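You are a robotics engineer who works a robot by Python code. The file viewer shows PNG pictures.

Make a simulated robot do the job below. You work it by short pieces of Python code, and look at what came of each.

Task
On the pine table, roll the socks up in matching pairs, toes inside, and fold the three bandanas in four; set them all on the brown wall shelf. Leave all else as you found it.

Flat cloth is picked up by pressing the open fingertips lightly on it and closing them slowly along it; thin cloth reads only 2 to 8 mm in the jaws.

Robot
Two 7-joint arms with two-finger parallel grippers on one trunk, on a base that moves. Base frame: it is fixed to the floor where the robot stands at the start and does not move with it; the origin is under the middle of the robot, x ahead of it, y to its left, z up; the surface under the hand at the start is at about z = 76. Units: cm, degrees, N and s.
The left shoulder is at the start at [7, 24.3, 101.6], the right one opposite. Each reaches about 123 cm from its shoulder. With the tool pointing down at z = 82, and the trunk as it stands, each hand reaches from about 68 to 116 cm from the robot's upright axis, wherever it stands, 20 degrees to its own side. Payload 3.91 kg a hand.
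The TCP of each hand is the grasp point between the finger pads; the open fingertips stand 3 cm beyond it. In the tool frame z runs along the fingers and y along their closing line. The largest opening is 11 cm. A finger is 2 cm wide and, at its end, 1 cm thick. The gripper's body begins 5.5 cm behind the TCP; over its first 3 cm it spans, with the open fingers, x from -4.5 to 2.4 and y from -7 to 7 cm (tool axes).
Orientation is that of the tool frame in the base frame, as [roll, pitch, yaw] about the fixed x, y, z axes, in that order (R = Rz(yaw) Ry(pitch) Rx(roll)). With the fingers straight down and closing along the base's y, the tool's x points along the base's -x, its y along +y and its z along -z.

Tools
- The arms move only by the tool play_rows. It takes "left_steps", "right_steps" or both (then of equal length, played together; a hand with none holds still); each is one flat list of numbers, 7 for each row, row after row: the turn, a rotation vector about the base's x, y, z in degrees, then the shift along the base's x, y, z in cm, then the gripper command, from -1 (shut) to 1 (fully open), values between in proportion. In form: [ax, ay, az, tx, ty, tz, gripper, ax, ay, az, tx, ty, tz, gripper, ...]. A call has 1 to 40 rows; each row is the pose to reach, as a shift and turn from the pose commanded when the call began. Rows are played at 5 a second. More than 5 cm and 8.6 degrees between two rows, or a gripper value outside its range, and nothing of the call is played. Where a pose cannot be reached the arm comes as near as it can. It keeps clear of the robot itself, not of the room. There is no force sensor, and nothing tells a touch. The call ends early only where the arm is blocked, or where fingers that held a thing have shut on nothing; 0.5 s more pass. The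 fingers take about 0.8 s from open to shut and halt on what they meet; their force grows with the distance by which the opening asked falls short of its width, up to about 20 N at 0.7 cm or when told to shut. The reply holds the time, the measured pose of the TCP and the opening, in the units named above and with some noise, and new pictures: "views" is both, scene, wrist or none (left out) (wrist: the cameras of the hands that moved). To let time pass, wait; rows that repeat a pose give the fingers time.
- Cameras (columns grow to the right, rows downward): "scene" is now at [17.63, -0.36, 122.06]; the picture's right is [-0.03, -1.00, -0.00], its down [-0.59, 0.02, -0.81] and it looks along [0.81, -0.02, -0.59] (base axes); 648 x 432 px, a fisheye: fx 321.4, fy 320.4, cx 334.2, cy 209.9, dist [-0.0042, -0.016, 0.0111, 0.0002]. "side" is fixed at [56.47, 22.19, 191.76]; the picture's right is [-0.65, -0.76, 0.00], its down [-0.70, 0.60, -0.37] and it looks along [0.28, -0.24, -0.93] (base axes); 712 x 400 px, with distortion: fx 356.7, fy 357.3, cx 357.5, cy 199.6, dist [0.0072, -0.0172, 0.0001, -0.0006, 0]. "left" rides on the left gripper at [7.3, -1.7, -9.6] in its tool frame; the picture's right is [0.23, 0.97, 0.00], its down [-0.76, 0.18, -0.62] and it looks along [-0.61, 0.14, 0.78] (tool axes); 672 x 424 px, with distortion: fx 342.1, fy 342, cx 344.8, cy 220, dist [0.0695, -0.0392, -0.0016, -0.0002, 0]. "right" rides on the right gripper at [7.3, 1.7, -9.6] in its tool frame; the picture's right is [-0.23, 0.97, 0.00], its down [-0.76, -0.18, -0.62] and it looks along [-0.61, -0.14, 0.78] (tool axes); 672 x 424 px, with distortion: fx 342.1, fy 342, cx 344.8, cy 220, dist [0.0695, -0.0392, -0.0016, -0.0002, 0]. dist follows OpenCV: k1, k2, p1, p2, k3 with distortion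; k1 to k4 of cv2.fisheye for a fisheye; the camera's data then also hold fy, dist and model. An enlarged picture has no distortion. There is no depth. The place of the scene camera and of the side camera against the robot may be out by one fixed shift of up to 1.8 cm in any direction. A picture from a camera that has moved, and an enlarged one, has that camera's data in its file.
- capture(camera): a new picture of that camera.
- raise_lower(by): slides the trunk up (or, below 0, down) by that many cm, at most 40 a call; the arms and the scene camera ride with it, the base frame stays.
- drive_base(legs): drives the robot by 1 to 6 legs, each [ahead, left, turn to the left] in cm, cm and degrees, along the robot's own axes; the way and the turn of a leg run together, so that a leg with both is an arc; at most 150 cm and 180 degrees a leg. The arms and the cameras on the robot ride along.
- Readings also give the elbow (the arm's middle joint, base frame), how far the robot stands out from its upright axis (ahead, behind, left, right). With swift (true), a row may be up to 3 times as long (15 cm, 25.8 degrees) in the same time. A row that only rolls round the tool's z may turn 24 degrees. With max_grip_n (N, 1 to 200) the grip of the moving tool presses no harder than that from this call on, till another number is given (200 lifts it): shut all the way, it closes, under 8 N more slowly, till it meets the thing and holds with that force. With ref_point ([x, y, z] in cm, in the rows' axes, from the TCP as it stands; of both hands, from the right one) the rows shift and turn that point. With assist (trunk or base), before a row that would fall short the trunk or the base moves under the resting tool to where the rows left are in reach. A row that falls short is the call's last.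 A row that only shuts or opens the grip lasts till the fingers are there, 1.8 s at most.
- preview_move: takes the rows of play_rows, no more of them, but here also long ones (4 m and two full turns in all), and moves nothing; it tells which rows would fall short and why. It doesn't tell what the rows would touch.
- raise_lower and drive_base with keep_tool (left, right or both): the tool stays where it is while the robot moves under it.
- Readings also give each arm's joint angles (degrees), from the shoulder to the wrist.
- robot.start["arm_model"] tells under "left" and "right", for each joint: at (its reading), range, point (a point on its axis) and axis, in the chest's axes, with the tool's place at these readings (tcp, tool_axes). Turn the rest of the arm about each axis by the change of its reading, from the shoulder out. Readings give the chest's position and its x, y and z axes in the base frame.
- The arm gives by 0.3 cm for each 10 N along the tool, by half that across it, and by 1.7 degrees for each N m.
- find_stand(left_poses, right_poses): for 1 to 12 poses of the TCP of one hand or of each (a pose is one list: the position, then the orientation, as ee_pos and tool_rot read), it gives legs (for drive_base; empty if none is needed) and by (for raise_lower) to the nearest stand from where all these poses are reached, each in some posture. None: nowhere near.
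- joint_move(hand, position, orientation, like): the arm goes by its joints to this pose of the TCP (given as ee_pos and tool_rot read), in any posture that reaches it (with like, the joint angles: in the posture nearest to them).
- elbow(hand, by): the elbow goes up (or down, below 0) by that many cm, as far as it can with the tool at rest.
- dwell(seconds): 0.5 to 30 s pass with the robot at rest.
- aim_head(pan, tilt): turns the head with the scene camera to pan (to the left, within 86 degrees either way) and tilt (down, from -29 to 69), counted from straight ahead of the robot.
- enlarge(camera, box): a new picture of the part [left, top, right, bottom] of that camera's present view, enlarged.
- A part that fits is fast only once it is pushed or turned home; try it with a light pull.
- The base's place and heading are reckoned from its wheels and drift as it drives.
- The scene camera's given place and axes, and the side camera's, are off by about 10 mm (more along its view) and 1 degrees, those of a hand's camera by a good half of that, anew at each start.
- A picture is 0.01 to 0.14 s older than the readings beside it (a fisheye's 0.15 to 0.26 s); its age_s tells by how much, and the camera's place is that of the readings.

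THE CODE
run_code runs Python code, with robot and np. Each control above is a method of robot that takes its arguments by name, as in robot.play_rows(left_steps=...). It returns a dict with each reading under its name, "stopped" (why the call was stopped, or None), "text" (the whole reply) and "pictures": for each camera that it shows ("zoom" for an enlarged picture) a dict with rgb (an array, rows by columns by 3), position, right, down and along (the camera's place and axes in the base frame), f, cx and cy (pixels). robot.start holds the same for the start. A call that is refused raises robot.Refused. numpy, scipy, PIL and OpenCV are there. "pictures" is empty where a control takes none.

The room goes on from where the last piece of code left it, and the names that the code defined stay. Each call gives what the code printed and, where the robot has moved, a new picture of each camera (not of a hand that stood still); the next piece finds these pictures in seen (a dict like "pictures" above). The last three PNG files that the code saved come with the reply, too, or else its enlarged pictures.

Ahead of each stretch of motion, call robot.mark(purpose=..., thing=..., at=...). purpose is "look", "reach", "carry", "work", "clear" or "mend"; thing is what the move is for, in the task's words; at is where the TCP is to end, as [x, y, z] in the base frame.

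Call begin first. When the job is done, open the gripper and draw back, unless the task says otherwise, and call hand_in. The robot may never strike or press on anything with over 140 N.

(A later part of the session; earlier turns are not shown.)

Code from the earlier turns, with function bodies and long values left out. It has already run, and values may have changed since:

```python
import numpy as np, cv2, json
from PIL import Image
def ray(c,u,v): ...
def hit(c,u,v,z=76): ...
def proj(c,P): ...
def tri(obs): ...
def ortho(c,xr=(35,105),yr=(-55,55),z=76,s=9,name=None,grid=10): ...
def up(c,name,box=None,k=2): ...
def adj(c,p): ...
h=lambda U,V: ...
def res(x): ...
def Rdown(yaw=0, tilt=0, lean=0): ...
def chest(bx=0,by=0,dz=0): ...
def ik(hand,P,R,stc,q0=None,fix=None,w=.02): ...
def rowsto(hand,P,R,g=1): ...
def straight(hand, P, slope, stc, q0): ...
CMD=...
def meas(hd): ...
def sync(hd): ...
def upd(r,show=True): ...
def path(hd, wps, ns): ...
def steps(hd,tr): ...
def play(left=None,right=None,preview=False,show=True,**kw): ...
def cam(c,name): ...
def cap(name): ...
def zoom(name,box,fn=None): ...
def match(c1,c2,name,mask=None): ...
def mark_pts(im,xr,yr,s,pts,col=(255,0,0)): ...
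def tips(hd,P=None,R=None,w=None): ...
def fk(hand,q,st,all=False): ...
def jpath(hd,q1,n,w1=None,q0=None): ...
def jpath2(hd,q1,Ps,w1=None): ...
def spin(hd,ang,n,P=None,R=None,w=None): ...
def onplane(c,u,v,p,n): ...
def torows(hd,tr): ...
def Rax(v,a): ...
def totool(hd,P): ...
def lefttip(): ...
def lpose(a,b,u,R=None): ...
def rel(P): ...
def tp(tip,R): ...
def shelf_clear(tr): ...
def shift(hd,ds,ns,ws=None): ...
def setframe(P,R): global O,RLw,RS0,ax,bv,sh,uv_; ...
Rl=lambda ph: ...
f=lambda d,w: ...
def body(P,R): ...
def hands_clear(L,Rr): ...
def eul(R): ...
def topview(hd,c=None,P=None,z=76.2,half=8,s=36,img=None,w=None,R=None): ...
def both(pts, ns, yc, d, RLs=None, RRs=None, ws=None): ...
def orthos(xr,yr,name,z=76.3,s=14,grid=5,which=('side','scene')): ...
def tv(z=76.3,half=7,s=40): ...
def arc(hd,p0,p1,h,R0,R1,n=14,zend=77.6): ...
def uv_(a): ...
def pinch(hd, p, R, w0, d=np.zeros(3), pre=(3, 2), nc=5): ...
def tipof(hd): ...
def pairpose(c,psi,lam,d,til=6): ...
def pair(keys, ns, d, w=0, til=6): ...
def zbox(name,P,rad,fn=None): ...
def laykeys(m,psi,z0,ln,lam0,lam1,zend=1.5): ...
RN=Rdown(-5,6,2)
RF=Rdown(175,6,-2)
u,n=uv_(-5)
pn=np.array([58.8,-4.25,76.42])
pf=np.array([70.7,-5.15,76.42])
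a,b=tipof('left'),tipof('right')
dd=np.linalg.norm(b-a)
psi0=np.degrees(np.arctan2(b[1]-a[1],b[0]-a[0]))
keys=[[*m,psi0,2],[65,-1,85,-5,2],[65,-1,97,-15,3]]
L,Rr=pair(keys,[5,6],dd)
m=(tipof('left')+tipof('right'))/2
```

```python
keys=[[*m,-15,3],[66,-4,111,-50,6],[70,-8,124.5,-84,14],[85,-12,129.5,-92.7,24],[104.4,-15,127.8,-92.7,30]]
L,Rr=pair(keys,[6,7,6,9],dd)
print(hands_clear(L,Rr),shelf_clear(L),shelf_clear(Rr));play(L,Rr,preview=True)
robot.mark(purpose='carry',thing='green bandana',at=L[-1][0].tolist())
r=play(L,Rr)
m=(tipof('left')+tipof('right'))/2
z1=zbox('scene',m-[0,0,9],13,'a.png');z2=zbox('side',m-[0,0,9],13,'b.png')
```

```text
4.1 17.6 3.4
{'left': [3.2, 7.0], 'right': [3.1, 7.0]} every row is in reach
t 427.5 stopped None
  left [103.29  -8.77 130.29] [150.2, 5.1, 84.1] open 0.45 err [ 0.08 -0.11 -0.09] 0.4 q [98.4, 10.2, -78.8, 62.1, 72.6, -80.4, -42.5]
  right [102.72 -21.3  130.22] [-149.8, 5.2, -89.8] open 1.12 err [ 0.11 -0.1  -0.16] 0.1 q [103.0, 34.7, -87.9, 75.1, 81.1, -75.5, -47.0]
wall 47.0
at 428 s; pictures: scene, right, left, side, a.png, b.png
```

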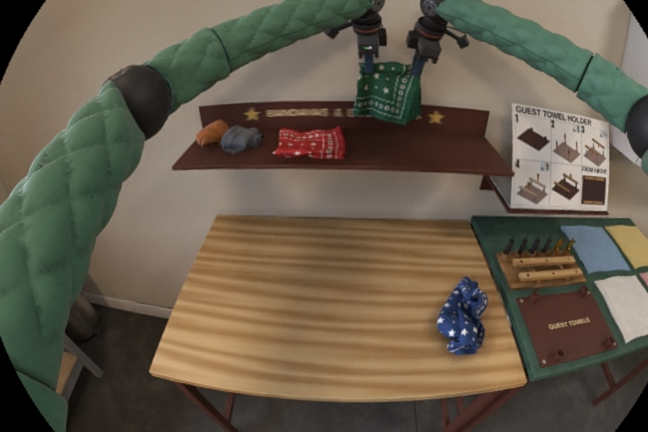

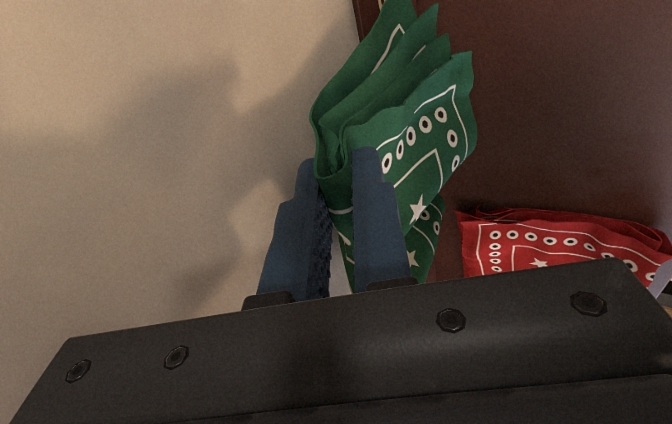

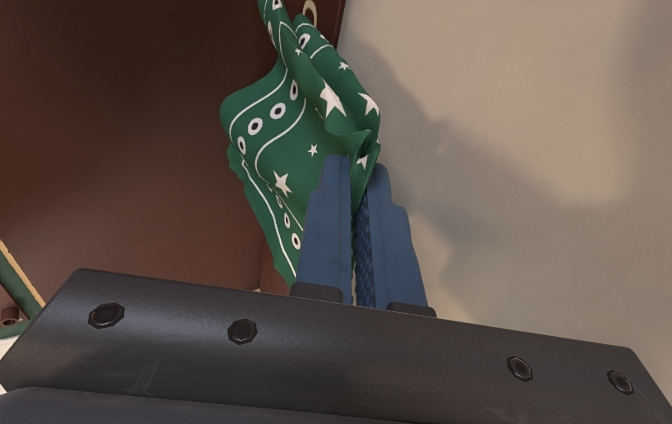

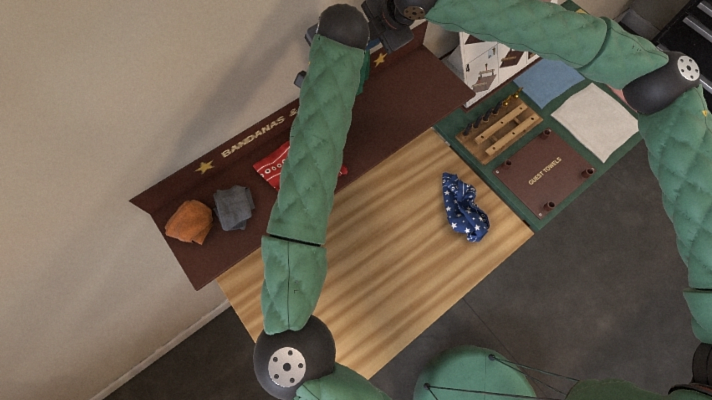

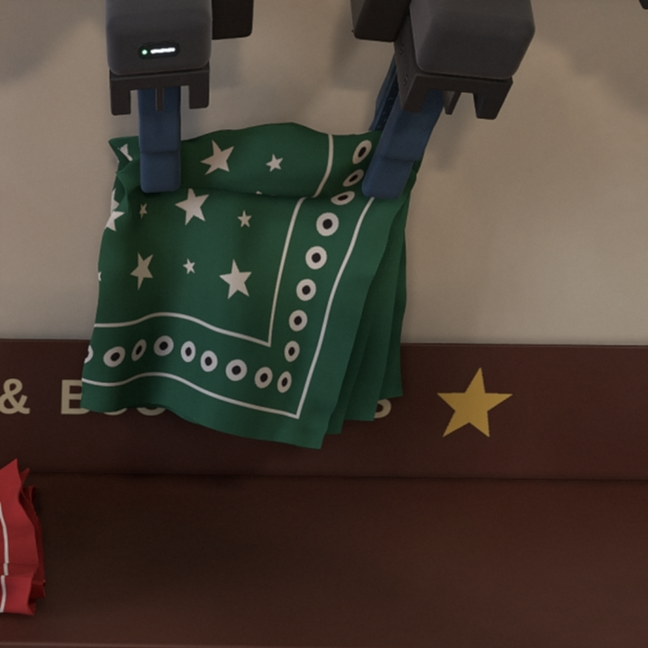

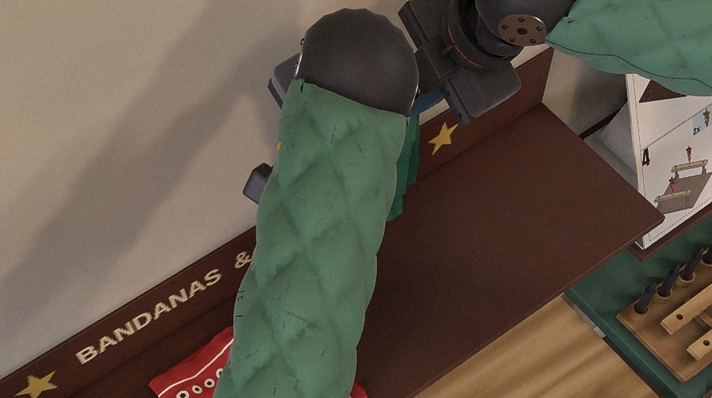

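```python
keys=[[*m,-92.7,30],[103.6,-15,123.8,-92.7,31],[100.4,-14.9,120.9,-92.7,34],[96,-14.7,116.7,-92.7,39],[92.5,-14.6,112.8,-92.7,44],[90.4,-14.5,110.45,-92.7,47]]
L,Rr=pair(keys,[3,3,4,4,4],dd)
play(L,Rr,preview=True)
robot.mark(purpose='carry',thing='green bandana',at=L[-1][0].tolist())
r=play(L,Rr)
orthos((82,114),(-35,10),'a.png',z=109.2,s=20,which=('side',))
```

```text
{'left': [1.6, 1.3], 'right': [1.6, 1.3]} every row is in reach
t 432.2 stopped None
  left [ 88.55  -8.18 112.46] [133.2, 4.0, 82.7] open 0.45 err [ 0.03 -0.06 -0.02] 0.4 q [88.7, 23.4, -88.3, 99.7, 44.6, -73.0, -12.9]
  right [ 87.99 -20.75 112.4 ] [-133.1, 3.8, -88.4] open 1.1 err [ 0.07 -0.08 -0.08] 0.4 q [92.9, 49.8, -93.7, 110.0, 48.7, -63.5, -18.7]
wall 25.2
at 432 s; pictures: scene, right, left, side, a.png
```

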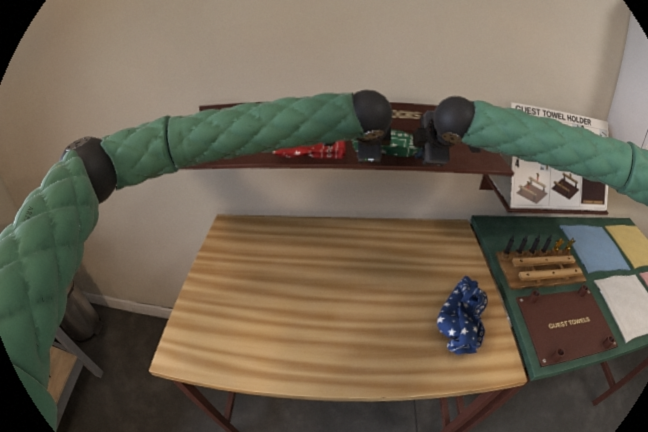

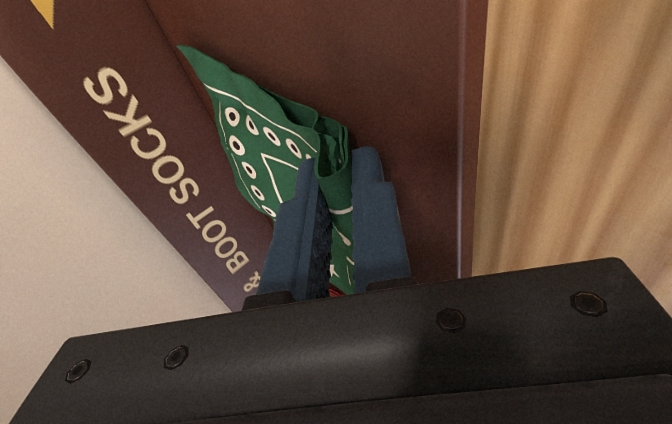

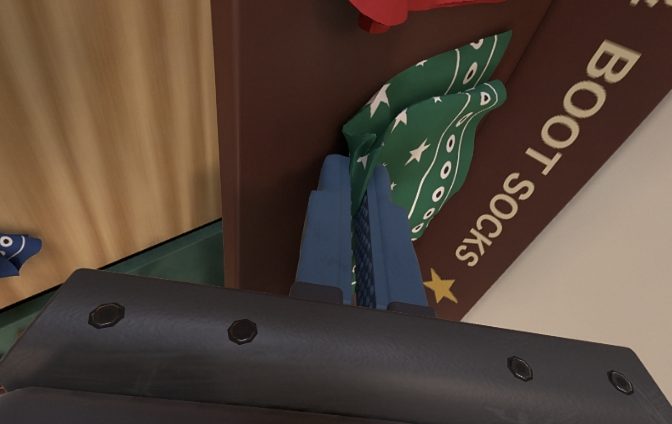

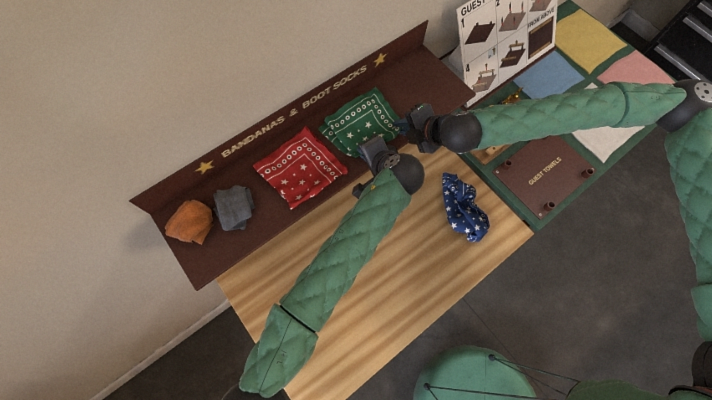

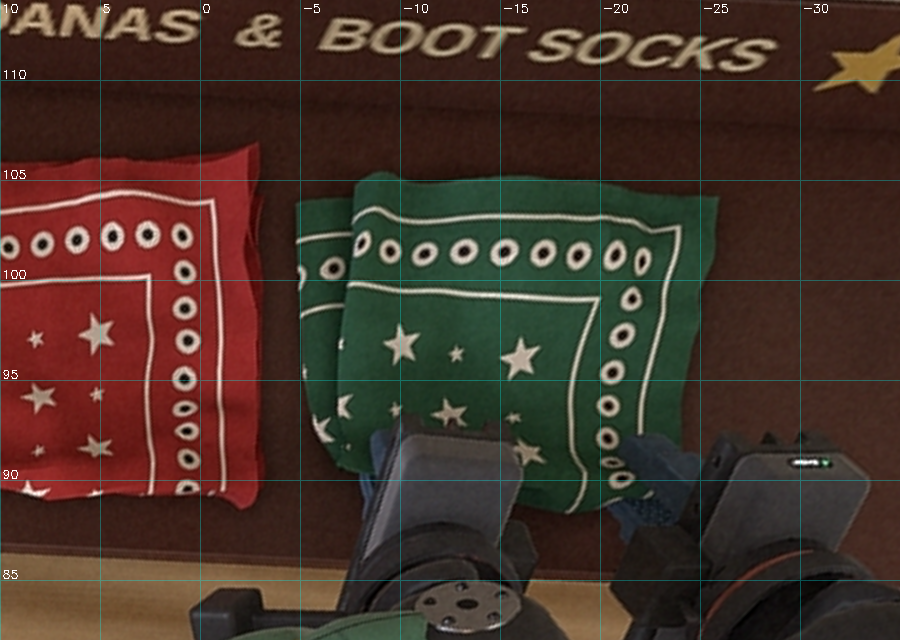

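```python
m=(tipof('left')+tipof('right'))/2
keys=[[*m,-92.7,47],[90.1,-14.5,111.0,-92.7,47],[85.4,-14.3,111.6,-92.7,47],[77,-13,109,-92.7,36]]
L,Rr=pair(keys,[3,4,5],[dd,dd,dd,dd+10],w=[1.5,2.5,2.8,3.8])
print([shelf_clear([x]) for x in L])
robot.mark(purpose='clear',thing='green bandana',at=L[-1][0].tolist())
r=play(L,Rr)
orthos((82,114),(-46,20),'a.png',z=109.2,s=16,which=('side',))
orthos((50,84),(-46,-20),'b.png',z=77,s=22)
```

```text
[np.float64(-0.4), np.float64(-0.4), np.float64(-0.3), np.float64(-0.1), np.float64(0.0), np.float64(0.3), np.float64(1.2), np.float64(2.7), np.float64(3.3), np.float64(4.3), np.float64(5.5), np.float64(6.2)]
t 435.5 stopped None
  left [ 75.77  -1.72 111.38] [144.2, 4.9, 83.5] open 3.65 err [-0.01 -0.07 -0.03] 0.5 q [87.8, 32.6, -86.8, 116.4, 54.4, -80.7, -9.1]
  right [ 74.76 -24.25 111.36] [-143.9, 5.0, -89.3] open 3.9 err [ 0.04 -0.06 -0.05] 0.2 q [93.8, 59.5, -93.8, 124.2, 58.6, -69.7, -18.1]
wall 8.2
at 435 s; pictures: scene, right, left, side, a.png, b.png
```

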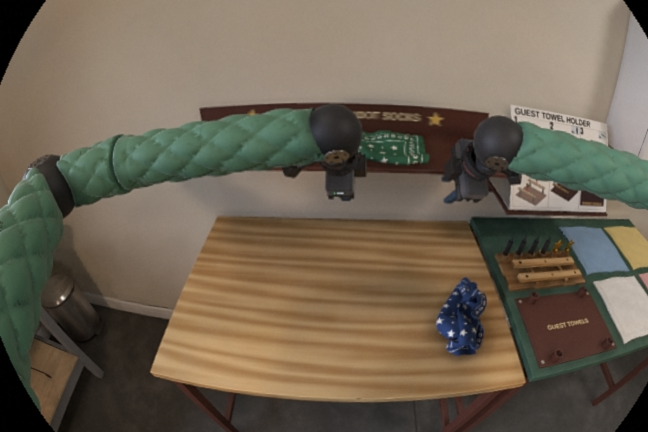

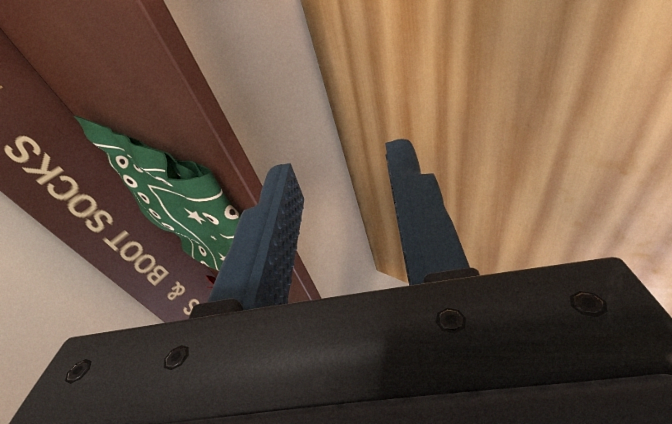

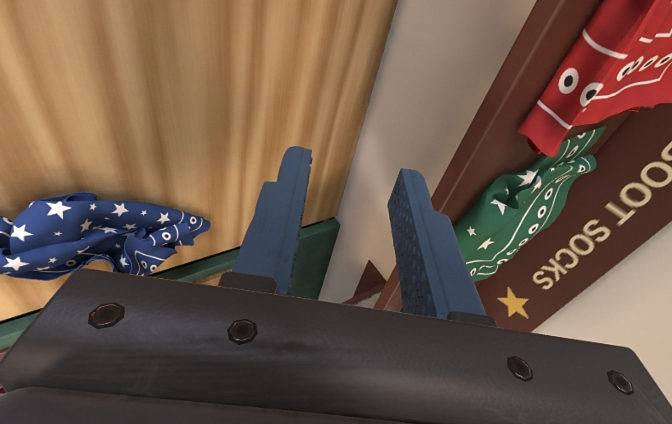

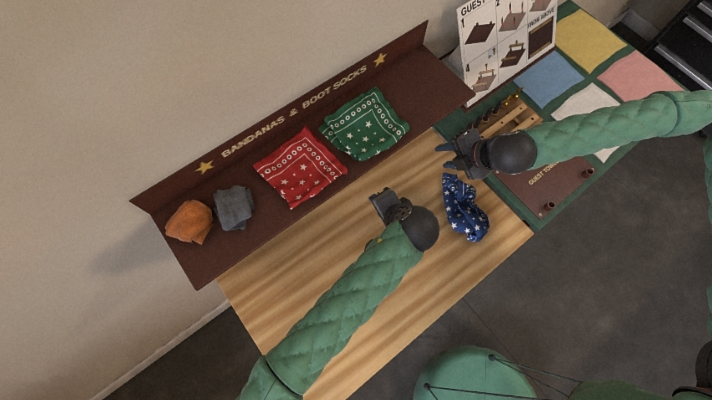

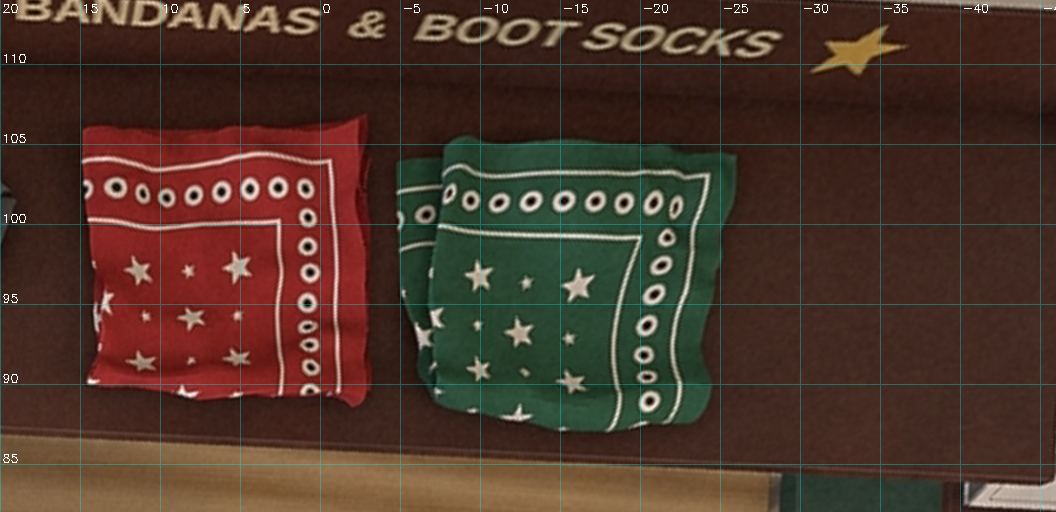

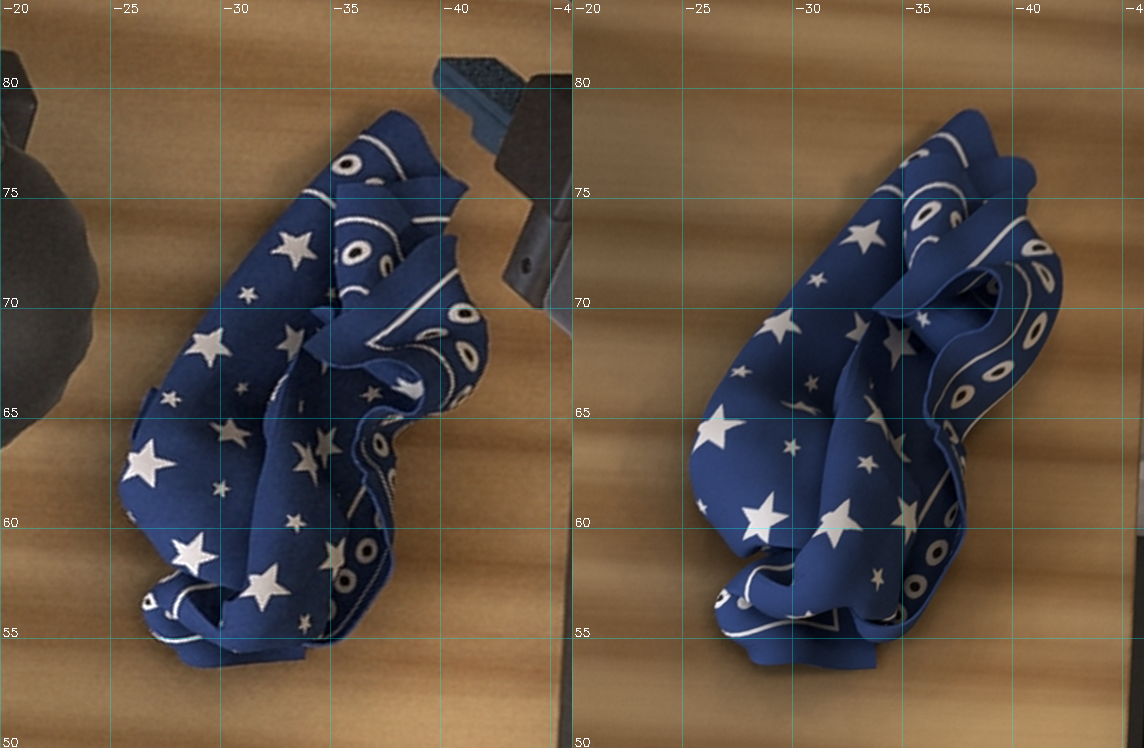

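```python
z1=zbox('scene',[66,-34,78],9,'a.png');z2=zbox('side',[66,-34,78],9,'b.png');z3=zoom('left',[0,160,230,305],'c.png')
```

```text
at 435 s; pictures: a.png, b.png, c.png
```

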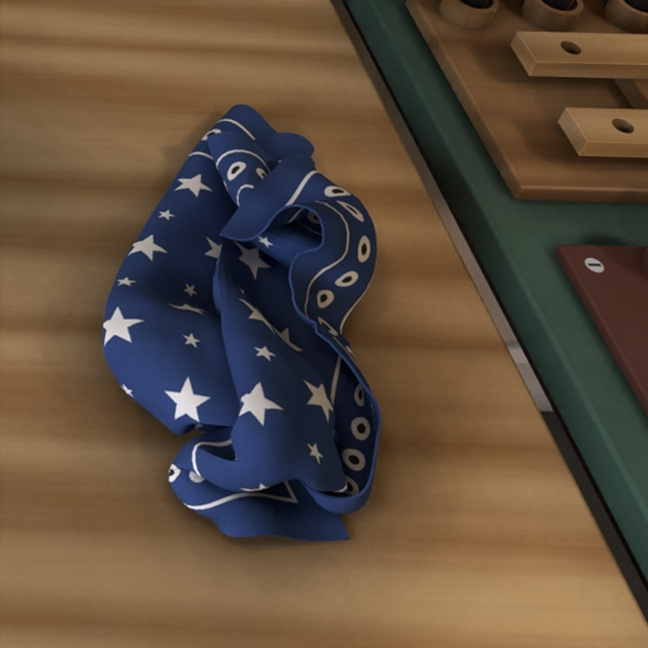

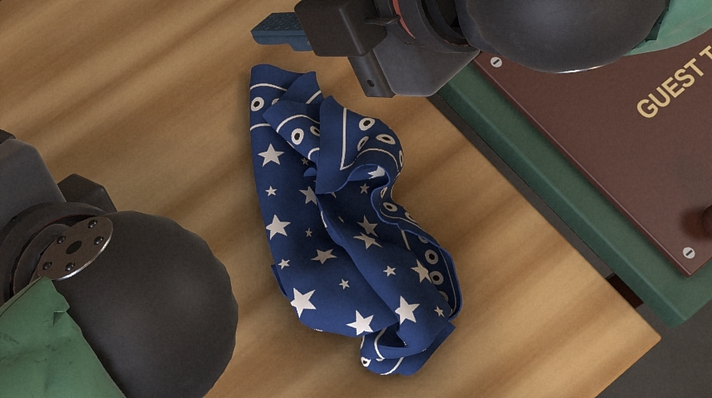

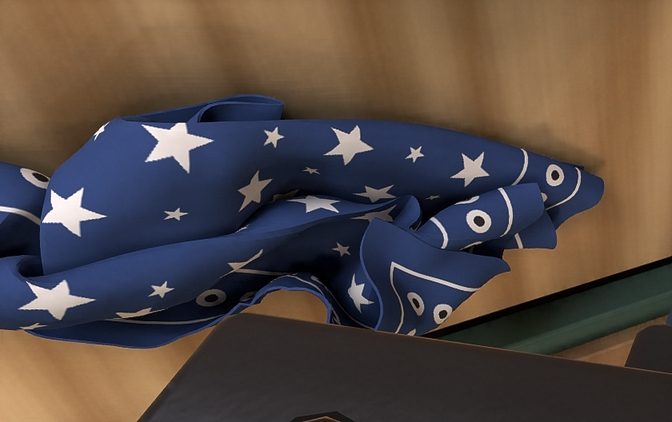

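```python
for nm,o in {'tip':[(z1,221,235),(z2,316,193),(z3,375,218)],'wl':[(z1,285,205),(z2,342,171),(z3,392,262)],'e1':[(z1,306,155),(z2,322,99),(z3,500,257)],
 'ring':[(z1,337,190),(z2,367,124),(z3,440,313)],'C2':[(z1,349,540),(z2,455,327)],'edge':[(z1,290,268),(z2,381,199)],'roll':[(z1,236,171),(z2,298,136),(z3,478,221)],'star':[(z1,259,404),(z2,406,310),(z3,58,299)],'star2':[(z1,119,324),(z2,302,301),(z3,180,143)]}.items():
    P,e=tri(o);print(nm,P.round(1),e)
```

```text
tip [ 68.2 -32.5  79.7] [0.19, 0.2, 0.35]
wl [ 68.2 -34.9  81.2] [0.64, 0.53, 0.38]
e1 [ 73.1 -38.7  79.5] [0.23, 0.08, 0.15]
ring [ 69.3 -38.5  81.6] [0.1, 0.22, 0.25]
C2 [ 54.  -34.3  76. ] [0.02, 0.02]
edge [ 64.3 -34.1  82.3] [0.33, 0.33]
roll [ 72.2 -34.8  79.7] [0.2, 0.16, 0.28]
star [ 57.5 -30.   81.6] [0.09, 0.28, 0.35]
star2 [ 63.  -25.6  79.6] [0.11, 0.27, 0.35]
at 435 s; pictures: none, as the robot has not moved
```

```python
RC=Rdown(-90,8)
pC=np.array([68.8,-34.3,85.5])
L=path('left',[(tp([72,-18,101],RC),Rdown(-91,7,16),5),(tp(pC,RC),RC,5)],[6,8])
RW=Rdown(90,0,-10)
Rr=path('right',[([68,-44,110],Rdown(89,3,-22),3.8),([61,-56,104],RW,3.8)],[6,8])
print(hands_clear(L,Rr),shelf_clear(L),shelf_clear(Rr));play(L,Rr,preview=True)
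```

```text
14.5 6.3 6.7
{'left': [3.6, 3.3], 'right': [4.3, 2.4]} every row is in reach
at 435 s; pictures: scene, side
```

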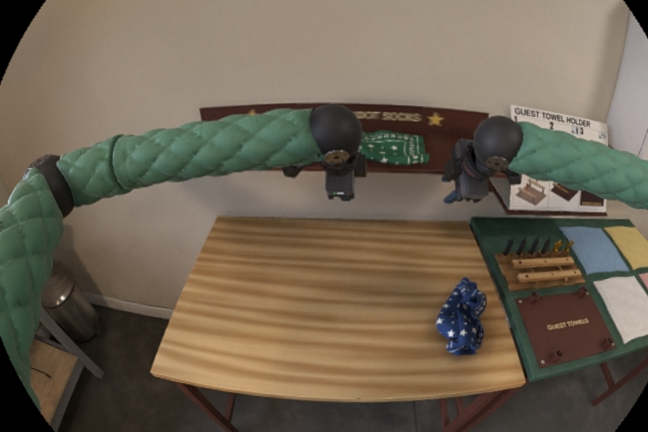

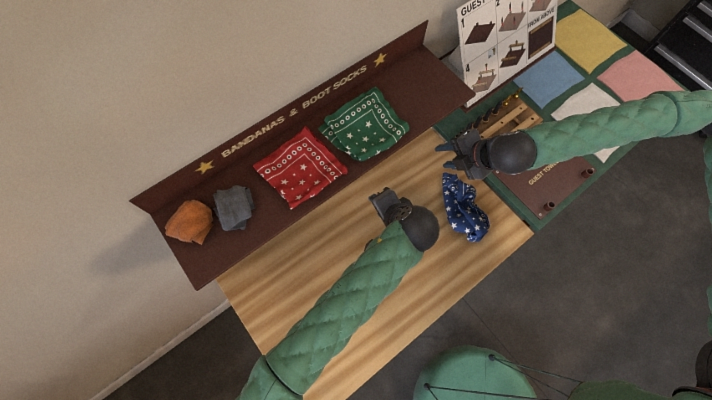

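```python
Rr=path('right',[([69,-41,109],Rdown(89,3,-22),3.8),([62,-50,102],RW,3.8)],[6,8])
print(hands_clear(L,Rr))
robot.mark(purpose='reach',thing='blue bandana',at=L[-1][0].tolist())
r=play(L,Rr)
Image.fromarray(topview('left',c=np.array([68.5,-35]),z=80.8,half=7,s=45,img=cap('left'))).save('a.png')
```

```text
10.3
t 438.8 stopped None
  left [ 68.69 -33.96  88.42] [180.0, 8.3, 89.7] open 5.04 err [-0.11 -0.08 -0.05] 0.4 q [72.6, -2.2, -89.3, 81.0, 73.2, -80.0, -7.2]
  right [ 62.04 -50.01 101.89] [-170.1, 0.3, -90.1] open 3.9 err [ 0.04 -0.01 -0.11] 0.3 q [90.4, 83.6, -96.5, 122.2, 80.1, -76.8, -50.2]
wall 3.0
at 439 s; pictures: scene, right, left, side, a.png
```

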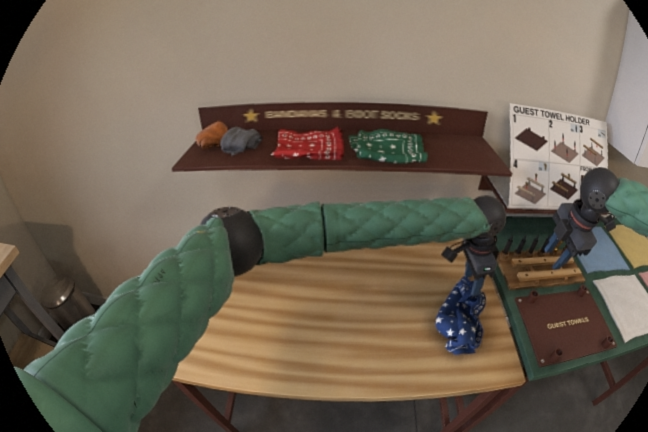

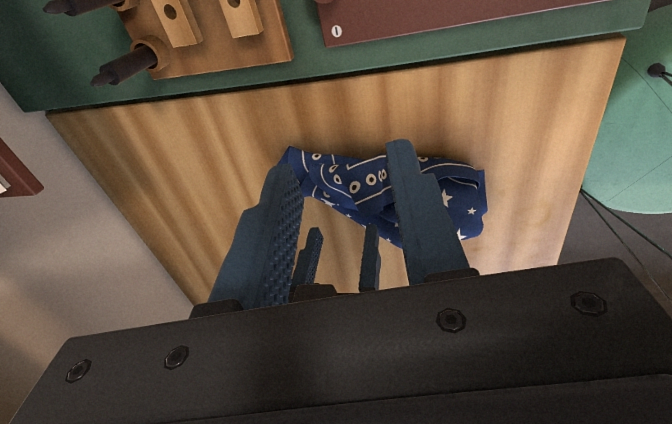

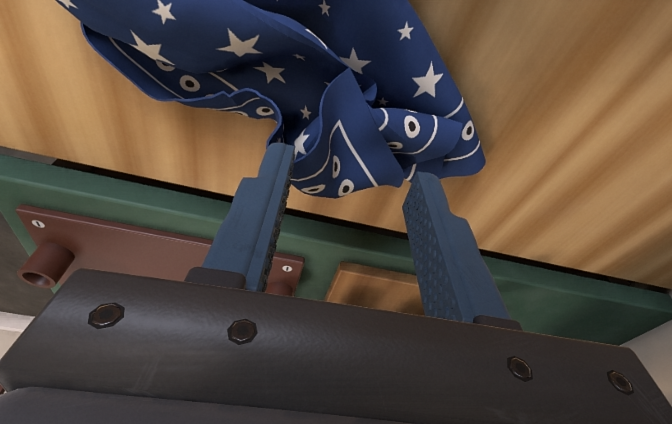

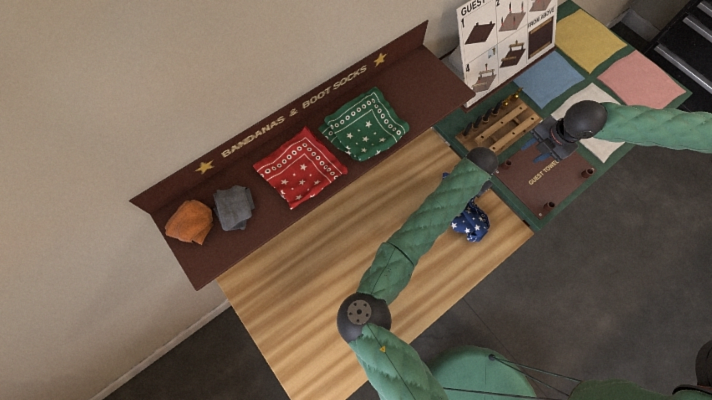

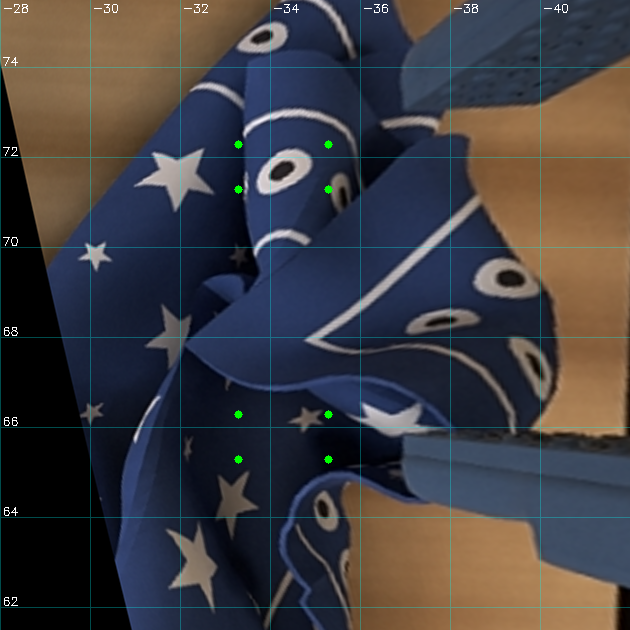

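```python
pC=np.array([68.3,-35.2,79.7])
L=path('left',[(tp(pC+[0,.2,2.5],RC),RC,4.0),(tp(pC,RC),RC,4.0),(tp(pC-[.1,0,0],RC),RC,1.6)],[3,3,3])+[(tp(pC-[.1,0,0],RC),RC,0)]
robot.mark(purpose='reach',thing='blue bandana',at=L[-1][0].tolist())
r=play(L,None)
```

```text
t 442.0 stopped None
  left [ 68.19 -34.79  82.57] [180.0, 8.0, 89.7] open 0.0 err [-0.01 -0.01 -0.1 ] 0.3 q [69.7, -3.6, -92.0, 77.7, 71.0, -76.9, -8.0]
  right [ 62.06 -50.03 101.9 ] [-170.1, 0.3, -90.1] open 3.9 err [ 0.06 -0.03 -0.1 ] 0.3 q [90.4, 83.6, -96.5, 122.2, 80.2, -76.9, -50.2]
wall 10.4
at 442 s; pictures: scene, left, side
```

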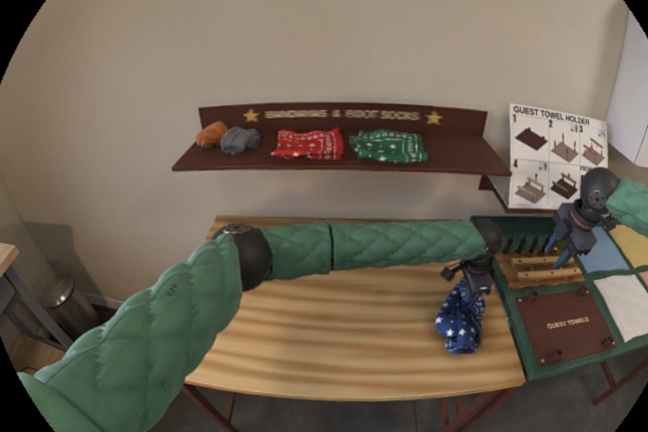

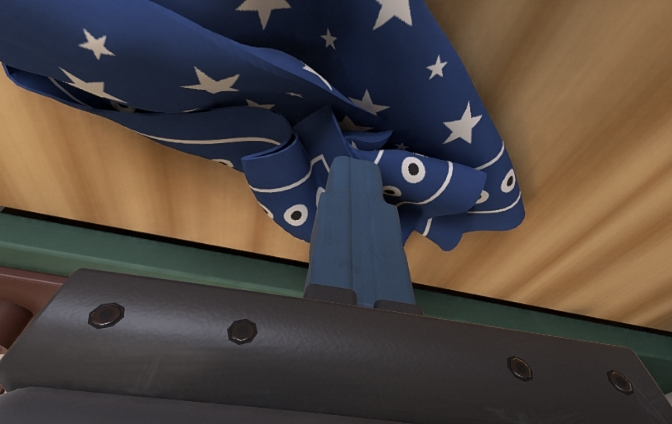

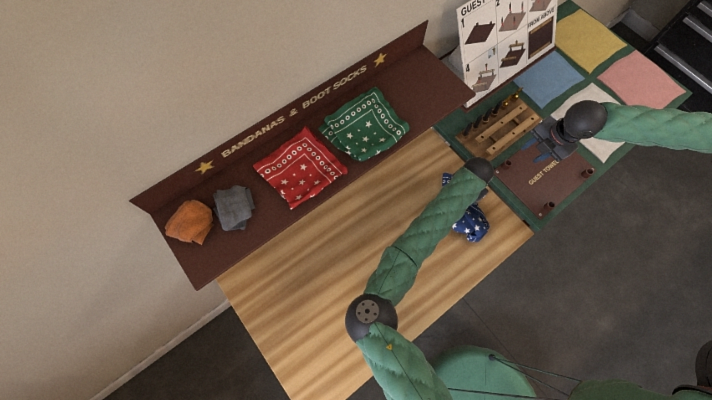

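```python
pC=np.array([68.0,-35.5,84])
L=path('left',[(tp(pC-[0,0,1.5],RC),RC,0),(tp(pC,RC),RC,5)],[2,3])
robot.mark(purpose='mend',thing='blue bandana',at=L[-1][0].tolist())
r=play(L,None)
z1=zbox('scene',[67,-35,79],7,'a.png');z3=zoom('left',[200,30,520,260],'b.png');z4=zoom('right',[260,120,420,240],'c.png')
```

```text
t 443.3 stopped None
  left [ 68.   -35.12  86.94] [180.0, 8.2, 89.7] open 5.01 err [ 0.   -0.04 -0.03] 0.4 q [71.6, -3.4, -89.9, 79.9, 72.2, -79.4, -6.9]
  right [ 62.06 -50.02 101.9 ] [-170.1, 0.3, -90.1] open 3.9 err [ 0.06 -0.02 -0.1 ] 0.3 q [90.4, 83.6, -96.5, 122.2, 80.2, -76.9, -50.2]
wall 3.2
at 443 s; pictures: scene, left, side, a.png, b.png, c.png
```

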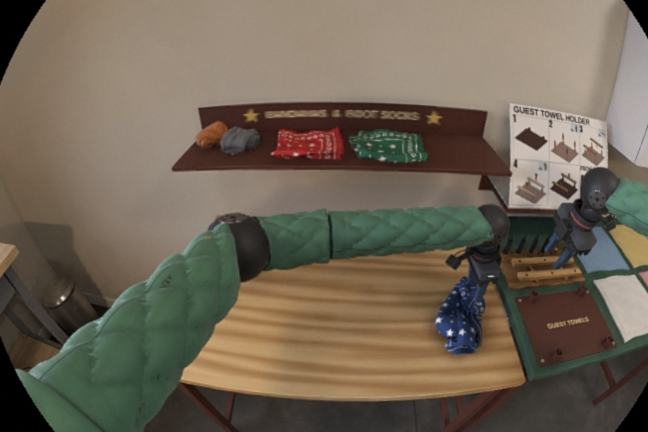

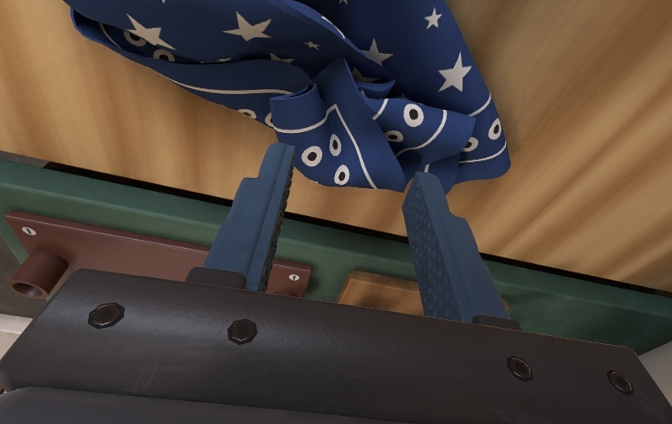

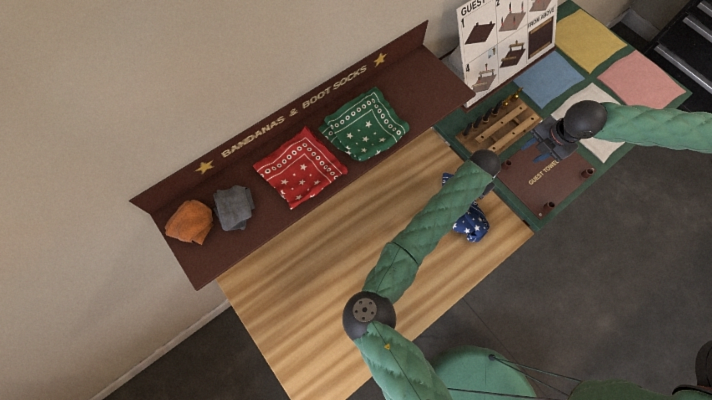

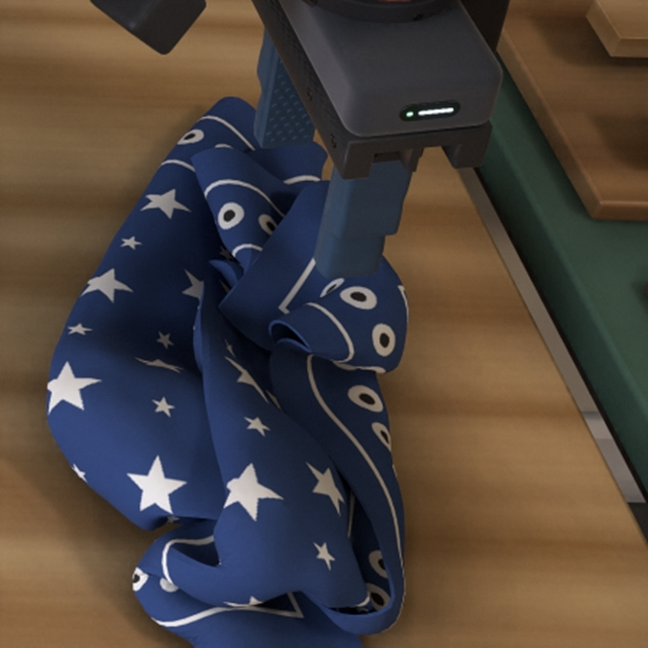

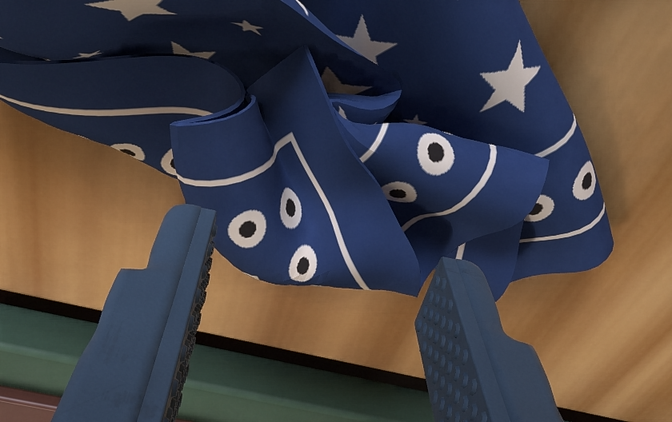

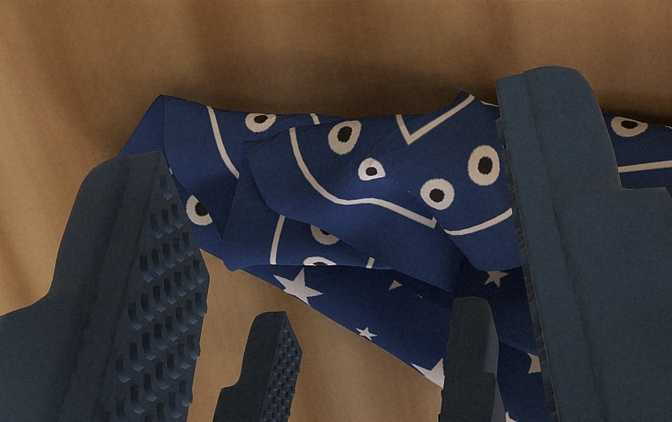

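```python
for nm,o in {'wl':[(z1,281,310),(z3,291,135),(z4,437,222)],'ring0':[(z3,291,208),(z4,371,170)],'ring1':[(z1,358,296),(z3,246,229),(z4,436,193)],'tip':[(z1,219,306),(z3,307,46)],'inner':[(z1,405,290),(z4,409,143)]}.items():
    P,e=tri(o);print(nm,P.round(1),e)
Image.fromarray(topview('left',c=np.array([68,-36]),z=79.5,half=7,s=45,img=cap('left'))).save('a.png')
```

```text
wl [ 66.7 -35.4  78.6] [0.14, 0.27, 0.2]
ring0 [ 67.8 -37.8  79. ] [0.38, 0.38]
ring1 [ 66.1 -37.6  80.4] [0.12, 0.17, 0.12]
tip [ 66.9 -32.9  78.7] [0.12, 0.12]
inner [ 66.4 -39.4  80.3] [0.05, 0.05]
at 443 s; pictures: a.png
```

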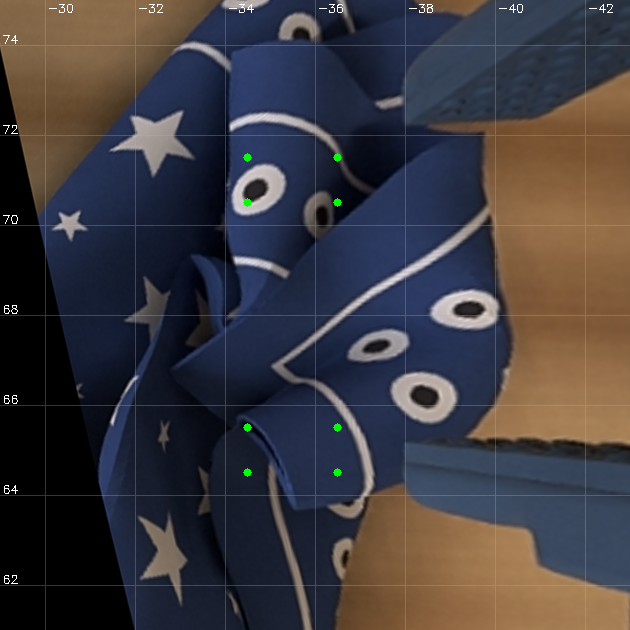

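```python
RC=Rdown(-8,0,0)
pC=np.array([67.4,-39.1,76.7])
L=path('left',[(tp(pC+[0,0,6],RC),RC,4.8),(tp(pC,RC),RC,4.8),(tp(pC+[0,.3,0],RC),RC,1.6)],[10,5,3])+[(tp(pC+[0,.3,0],RC),RC,0)]
print(hands_clear(L,[CMD['right']]*len(L)));play(L,None,preview=True)
robot.mark(purpose='mend',thing='blue bandana',at=L[-1][0].tolist())
r=play(L[:12],None);Lr=L[12:]
```

```text
3.8
{'left': [1.7, 8.2]} every row is in reach
t 446.2 stopped None
  left [ 67.34 -39.17  83.34] [-180.0, 0.2, 171.8] open 4.71 err [-0.06 -0.07 -0.07] 0.3 q [65.8, -11.1, -86.3, 70.0, 64.3, -89.0, 72.2]
  right [ 62.06 -50.05 101.91] [-170.1, 0.3, -90.1] open 3.9 err [ 0.06 -0.05 -0.09] 0.3 q [90.5, 83.6, -96.4, 122.2, 80.2, -77.0, -50.2]
wall 2.3
at 446 s; pictures: scene, left, side
```

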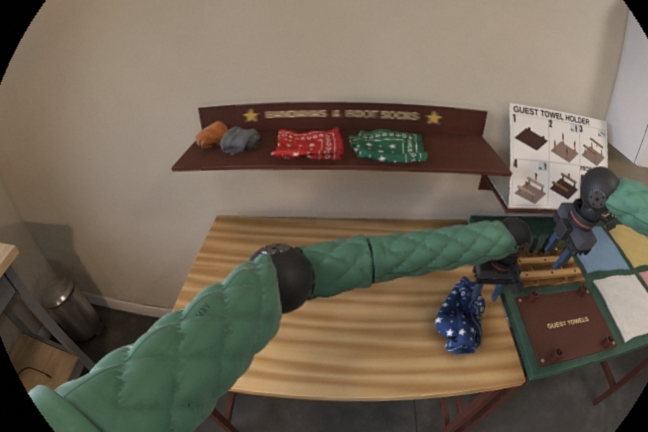

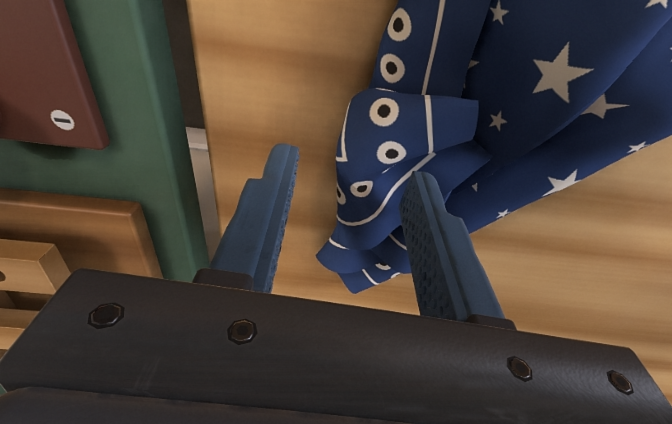

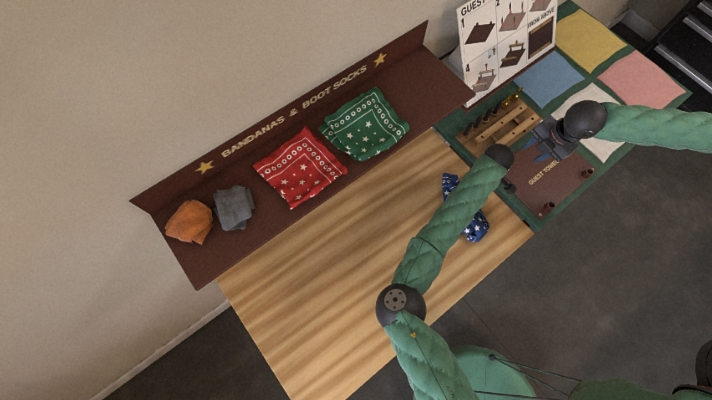

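```python
r=play(Lr,None)
```

```text
t 453.8 stopped None
  left [ 67.39 -38.85  79.68] [179.9, 0.0, 171.7] open 0.25 err [-0.01 -0.05 -0.02] 0.3 q [64.2, -11.2, -87.9, 67.9, 63.5, -86.7, 71.1]
  right [ 62.06 -50.05 101.9 ] [-170.1, 0.3, -90.1] open 3.9 err [ 0.06 -0.05 -0.1 ] 0.3 q [90.5, 83.6, -96.4, 122.2, 80.2, -77.0, -50.2]
wall 31.0
at 454 s; pictures: scene, left, side
```

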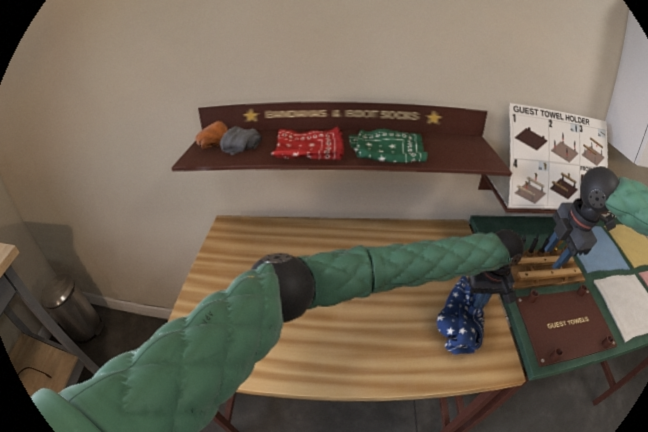

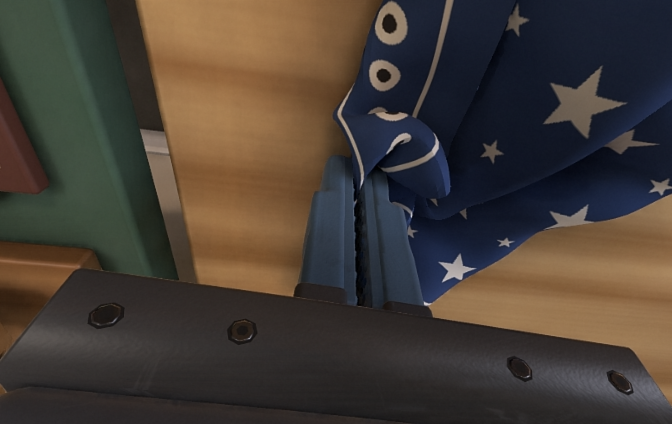

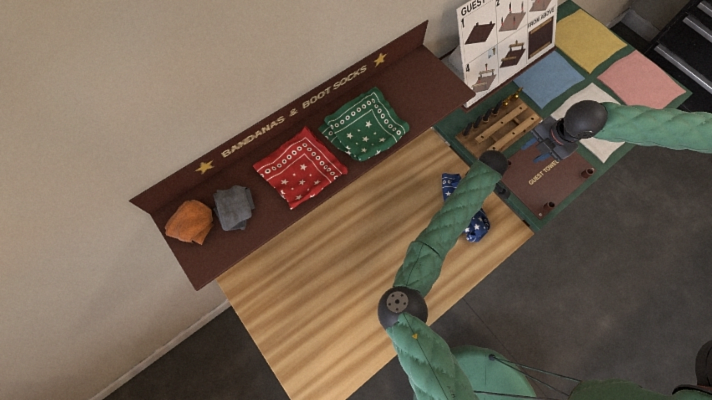

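```python
L=path('left',[(tp([68,-33,87],RC),RC,0),(tp([68.5,-15,94],RC),Rdown(-6),0),(tp([69,5,89],RC),Rdown(-4),0),(tp([69,20,81],RC),Rdown(-2),0)],[5,6,6,6])
print(hands_clear(L,[CMD['right']]*len(L)),shelf_clear(L));play(L,None,preview=True)
robot.mark(purpose='work',thing='blue bandana',at=L[-1][0].tolist())
r=play(L,None)
orthos((44,94),(-40,30),'b.png',z=76.5,s=14)
```

```text
5.3 11.7
{'left': [3.6, 0.3]} every row is in reach
t 459.1 stopped None
  left [68.92 19.98 84.  ] [-179.9, 0.0, 177.8] open 0.23 err [-0.08 -0.02  0.  ] 0.2 q [60.8, 48.2, -79.1, 110.6, 67.8, -85.8, 59.0]
  right [ 62.06 -50.05 101.9 ] [-170.1, 0.3, -90.0] open 3.9 err [ 0.06 -0.05 -0.1 ] 0.3 q [90.3, 83.8, -96.6, 121.7, 80.3, -76.4, -50.8]
wall 23.1
at 459 s; pictures: scene, left, side, b.png
```

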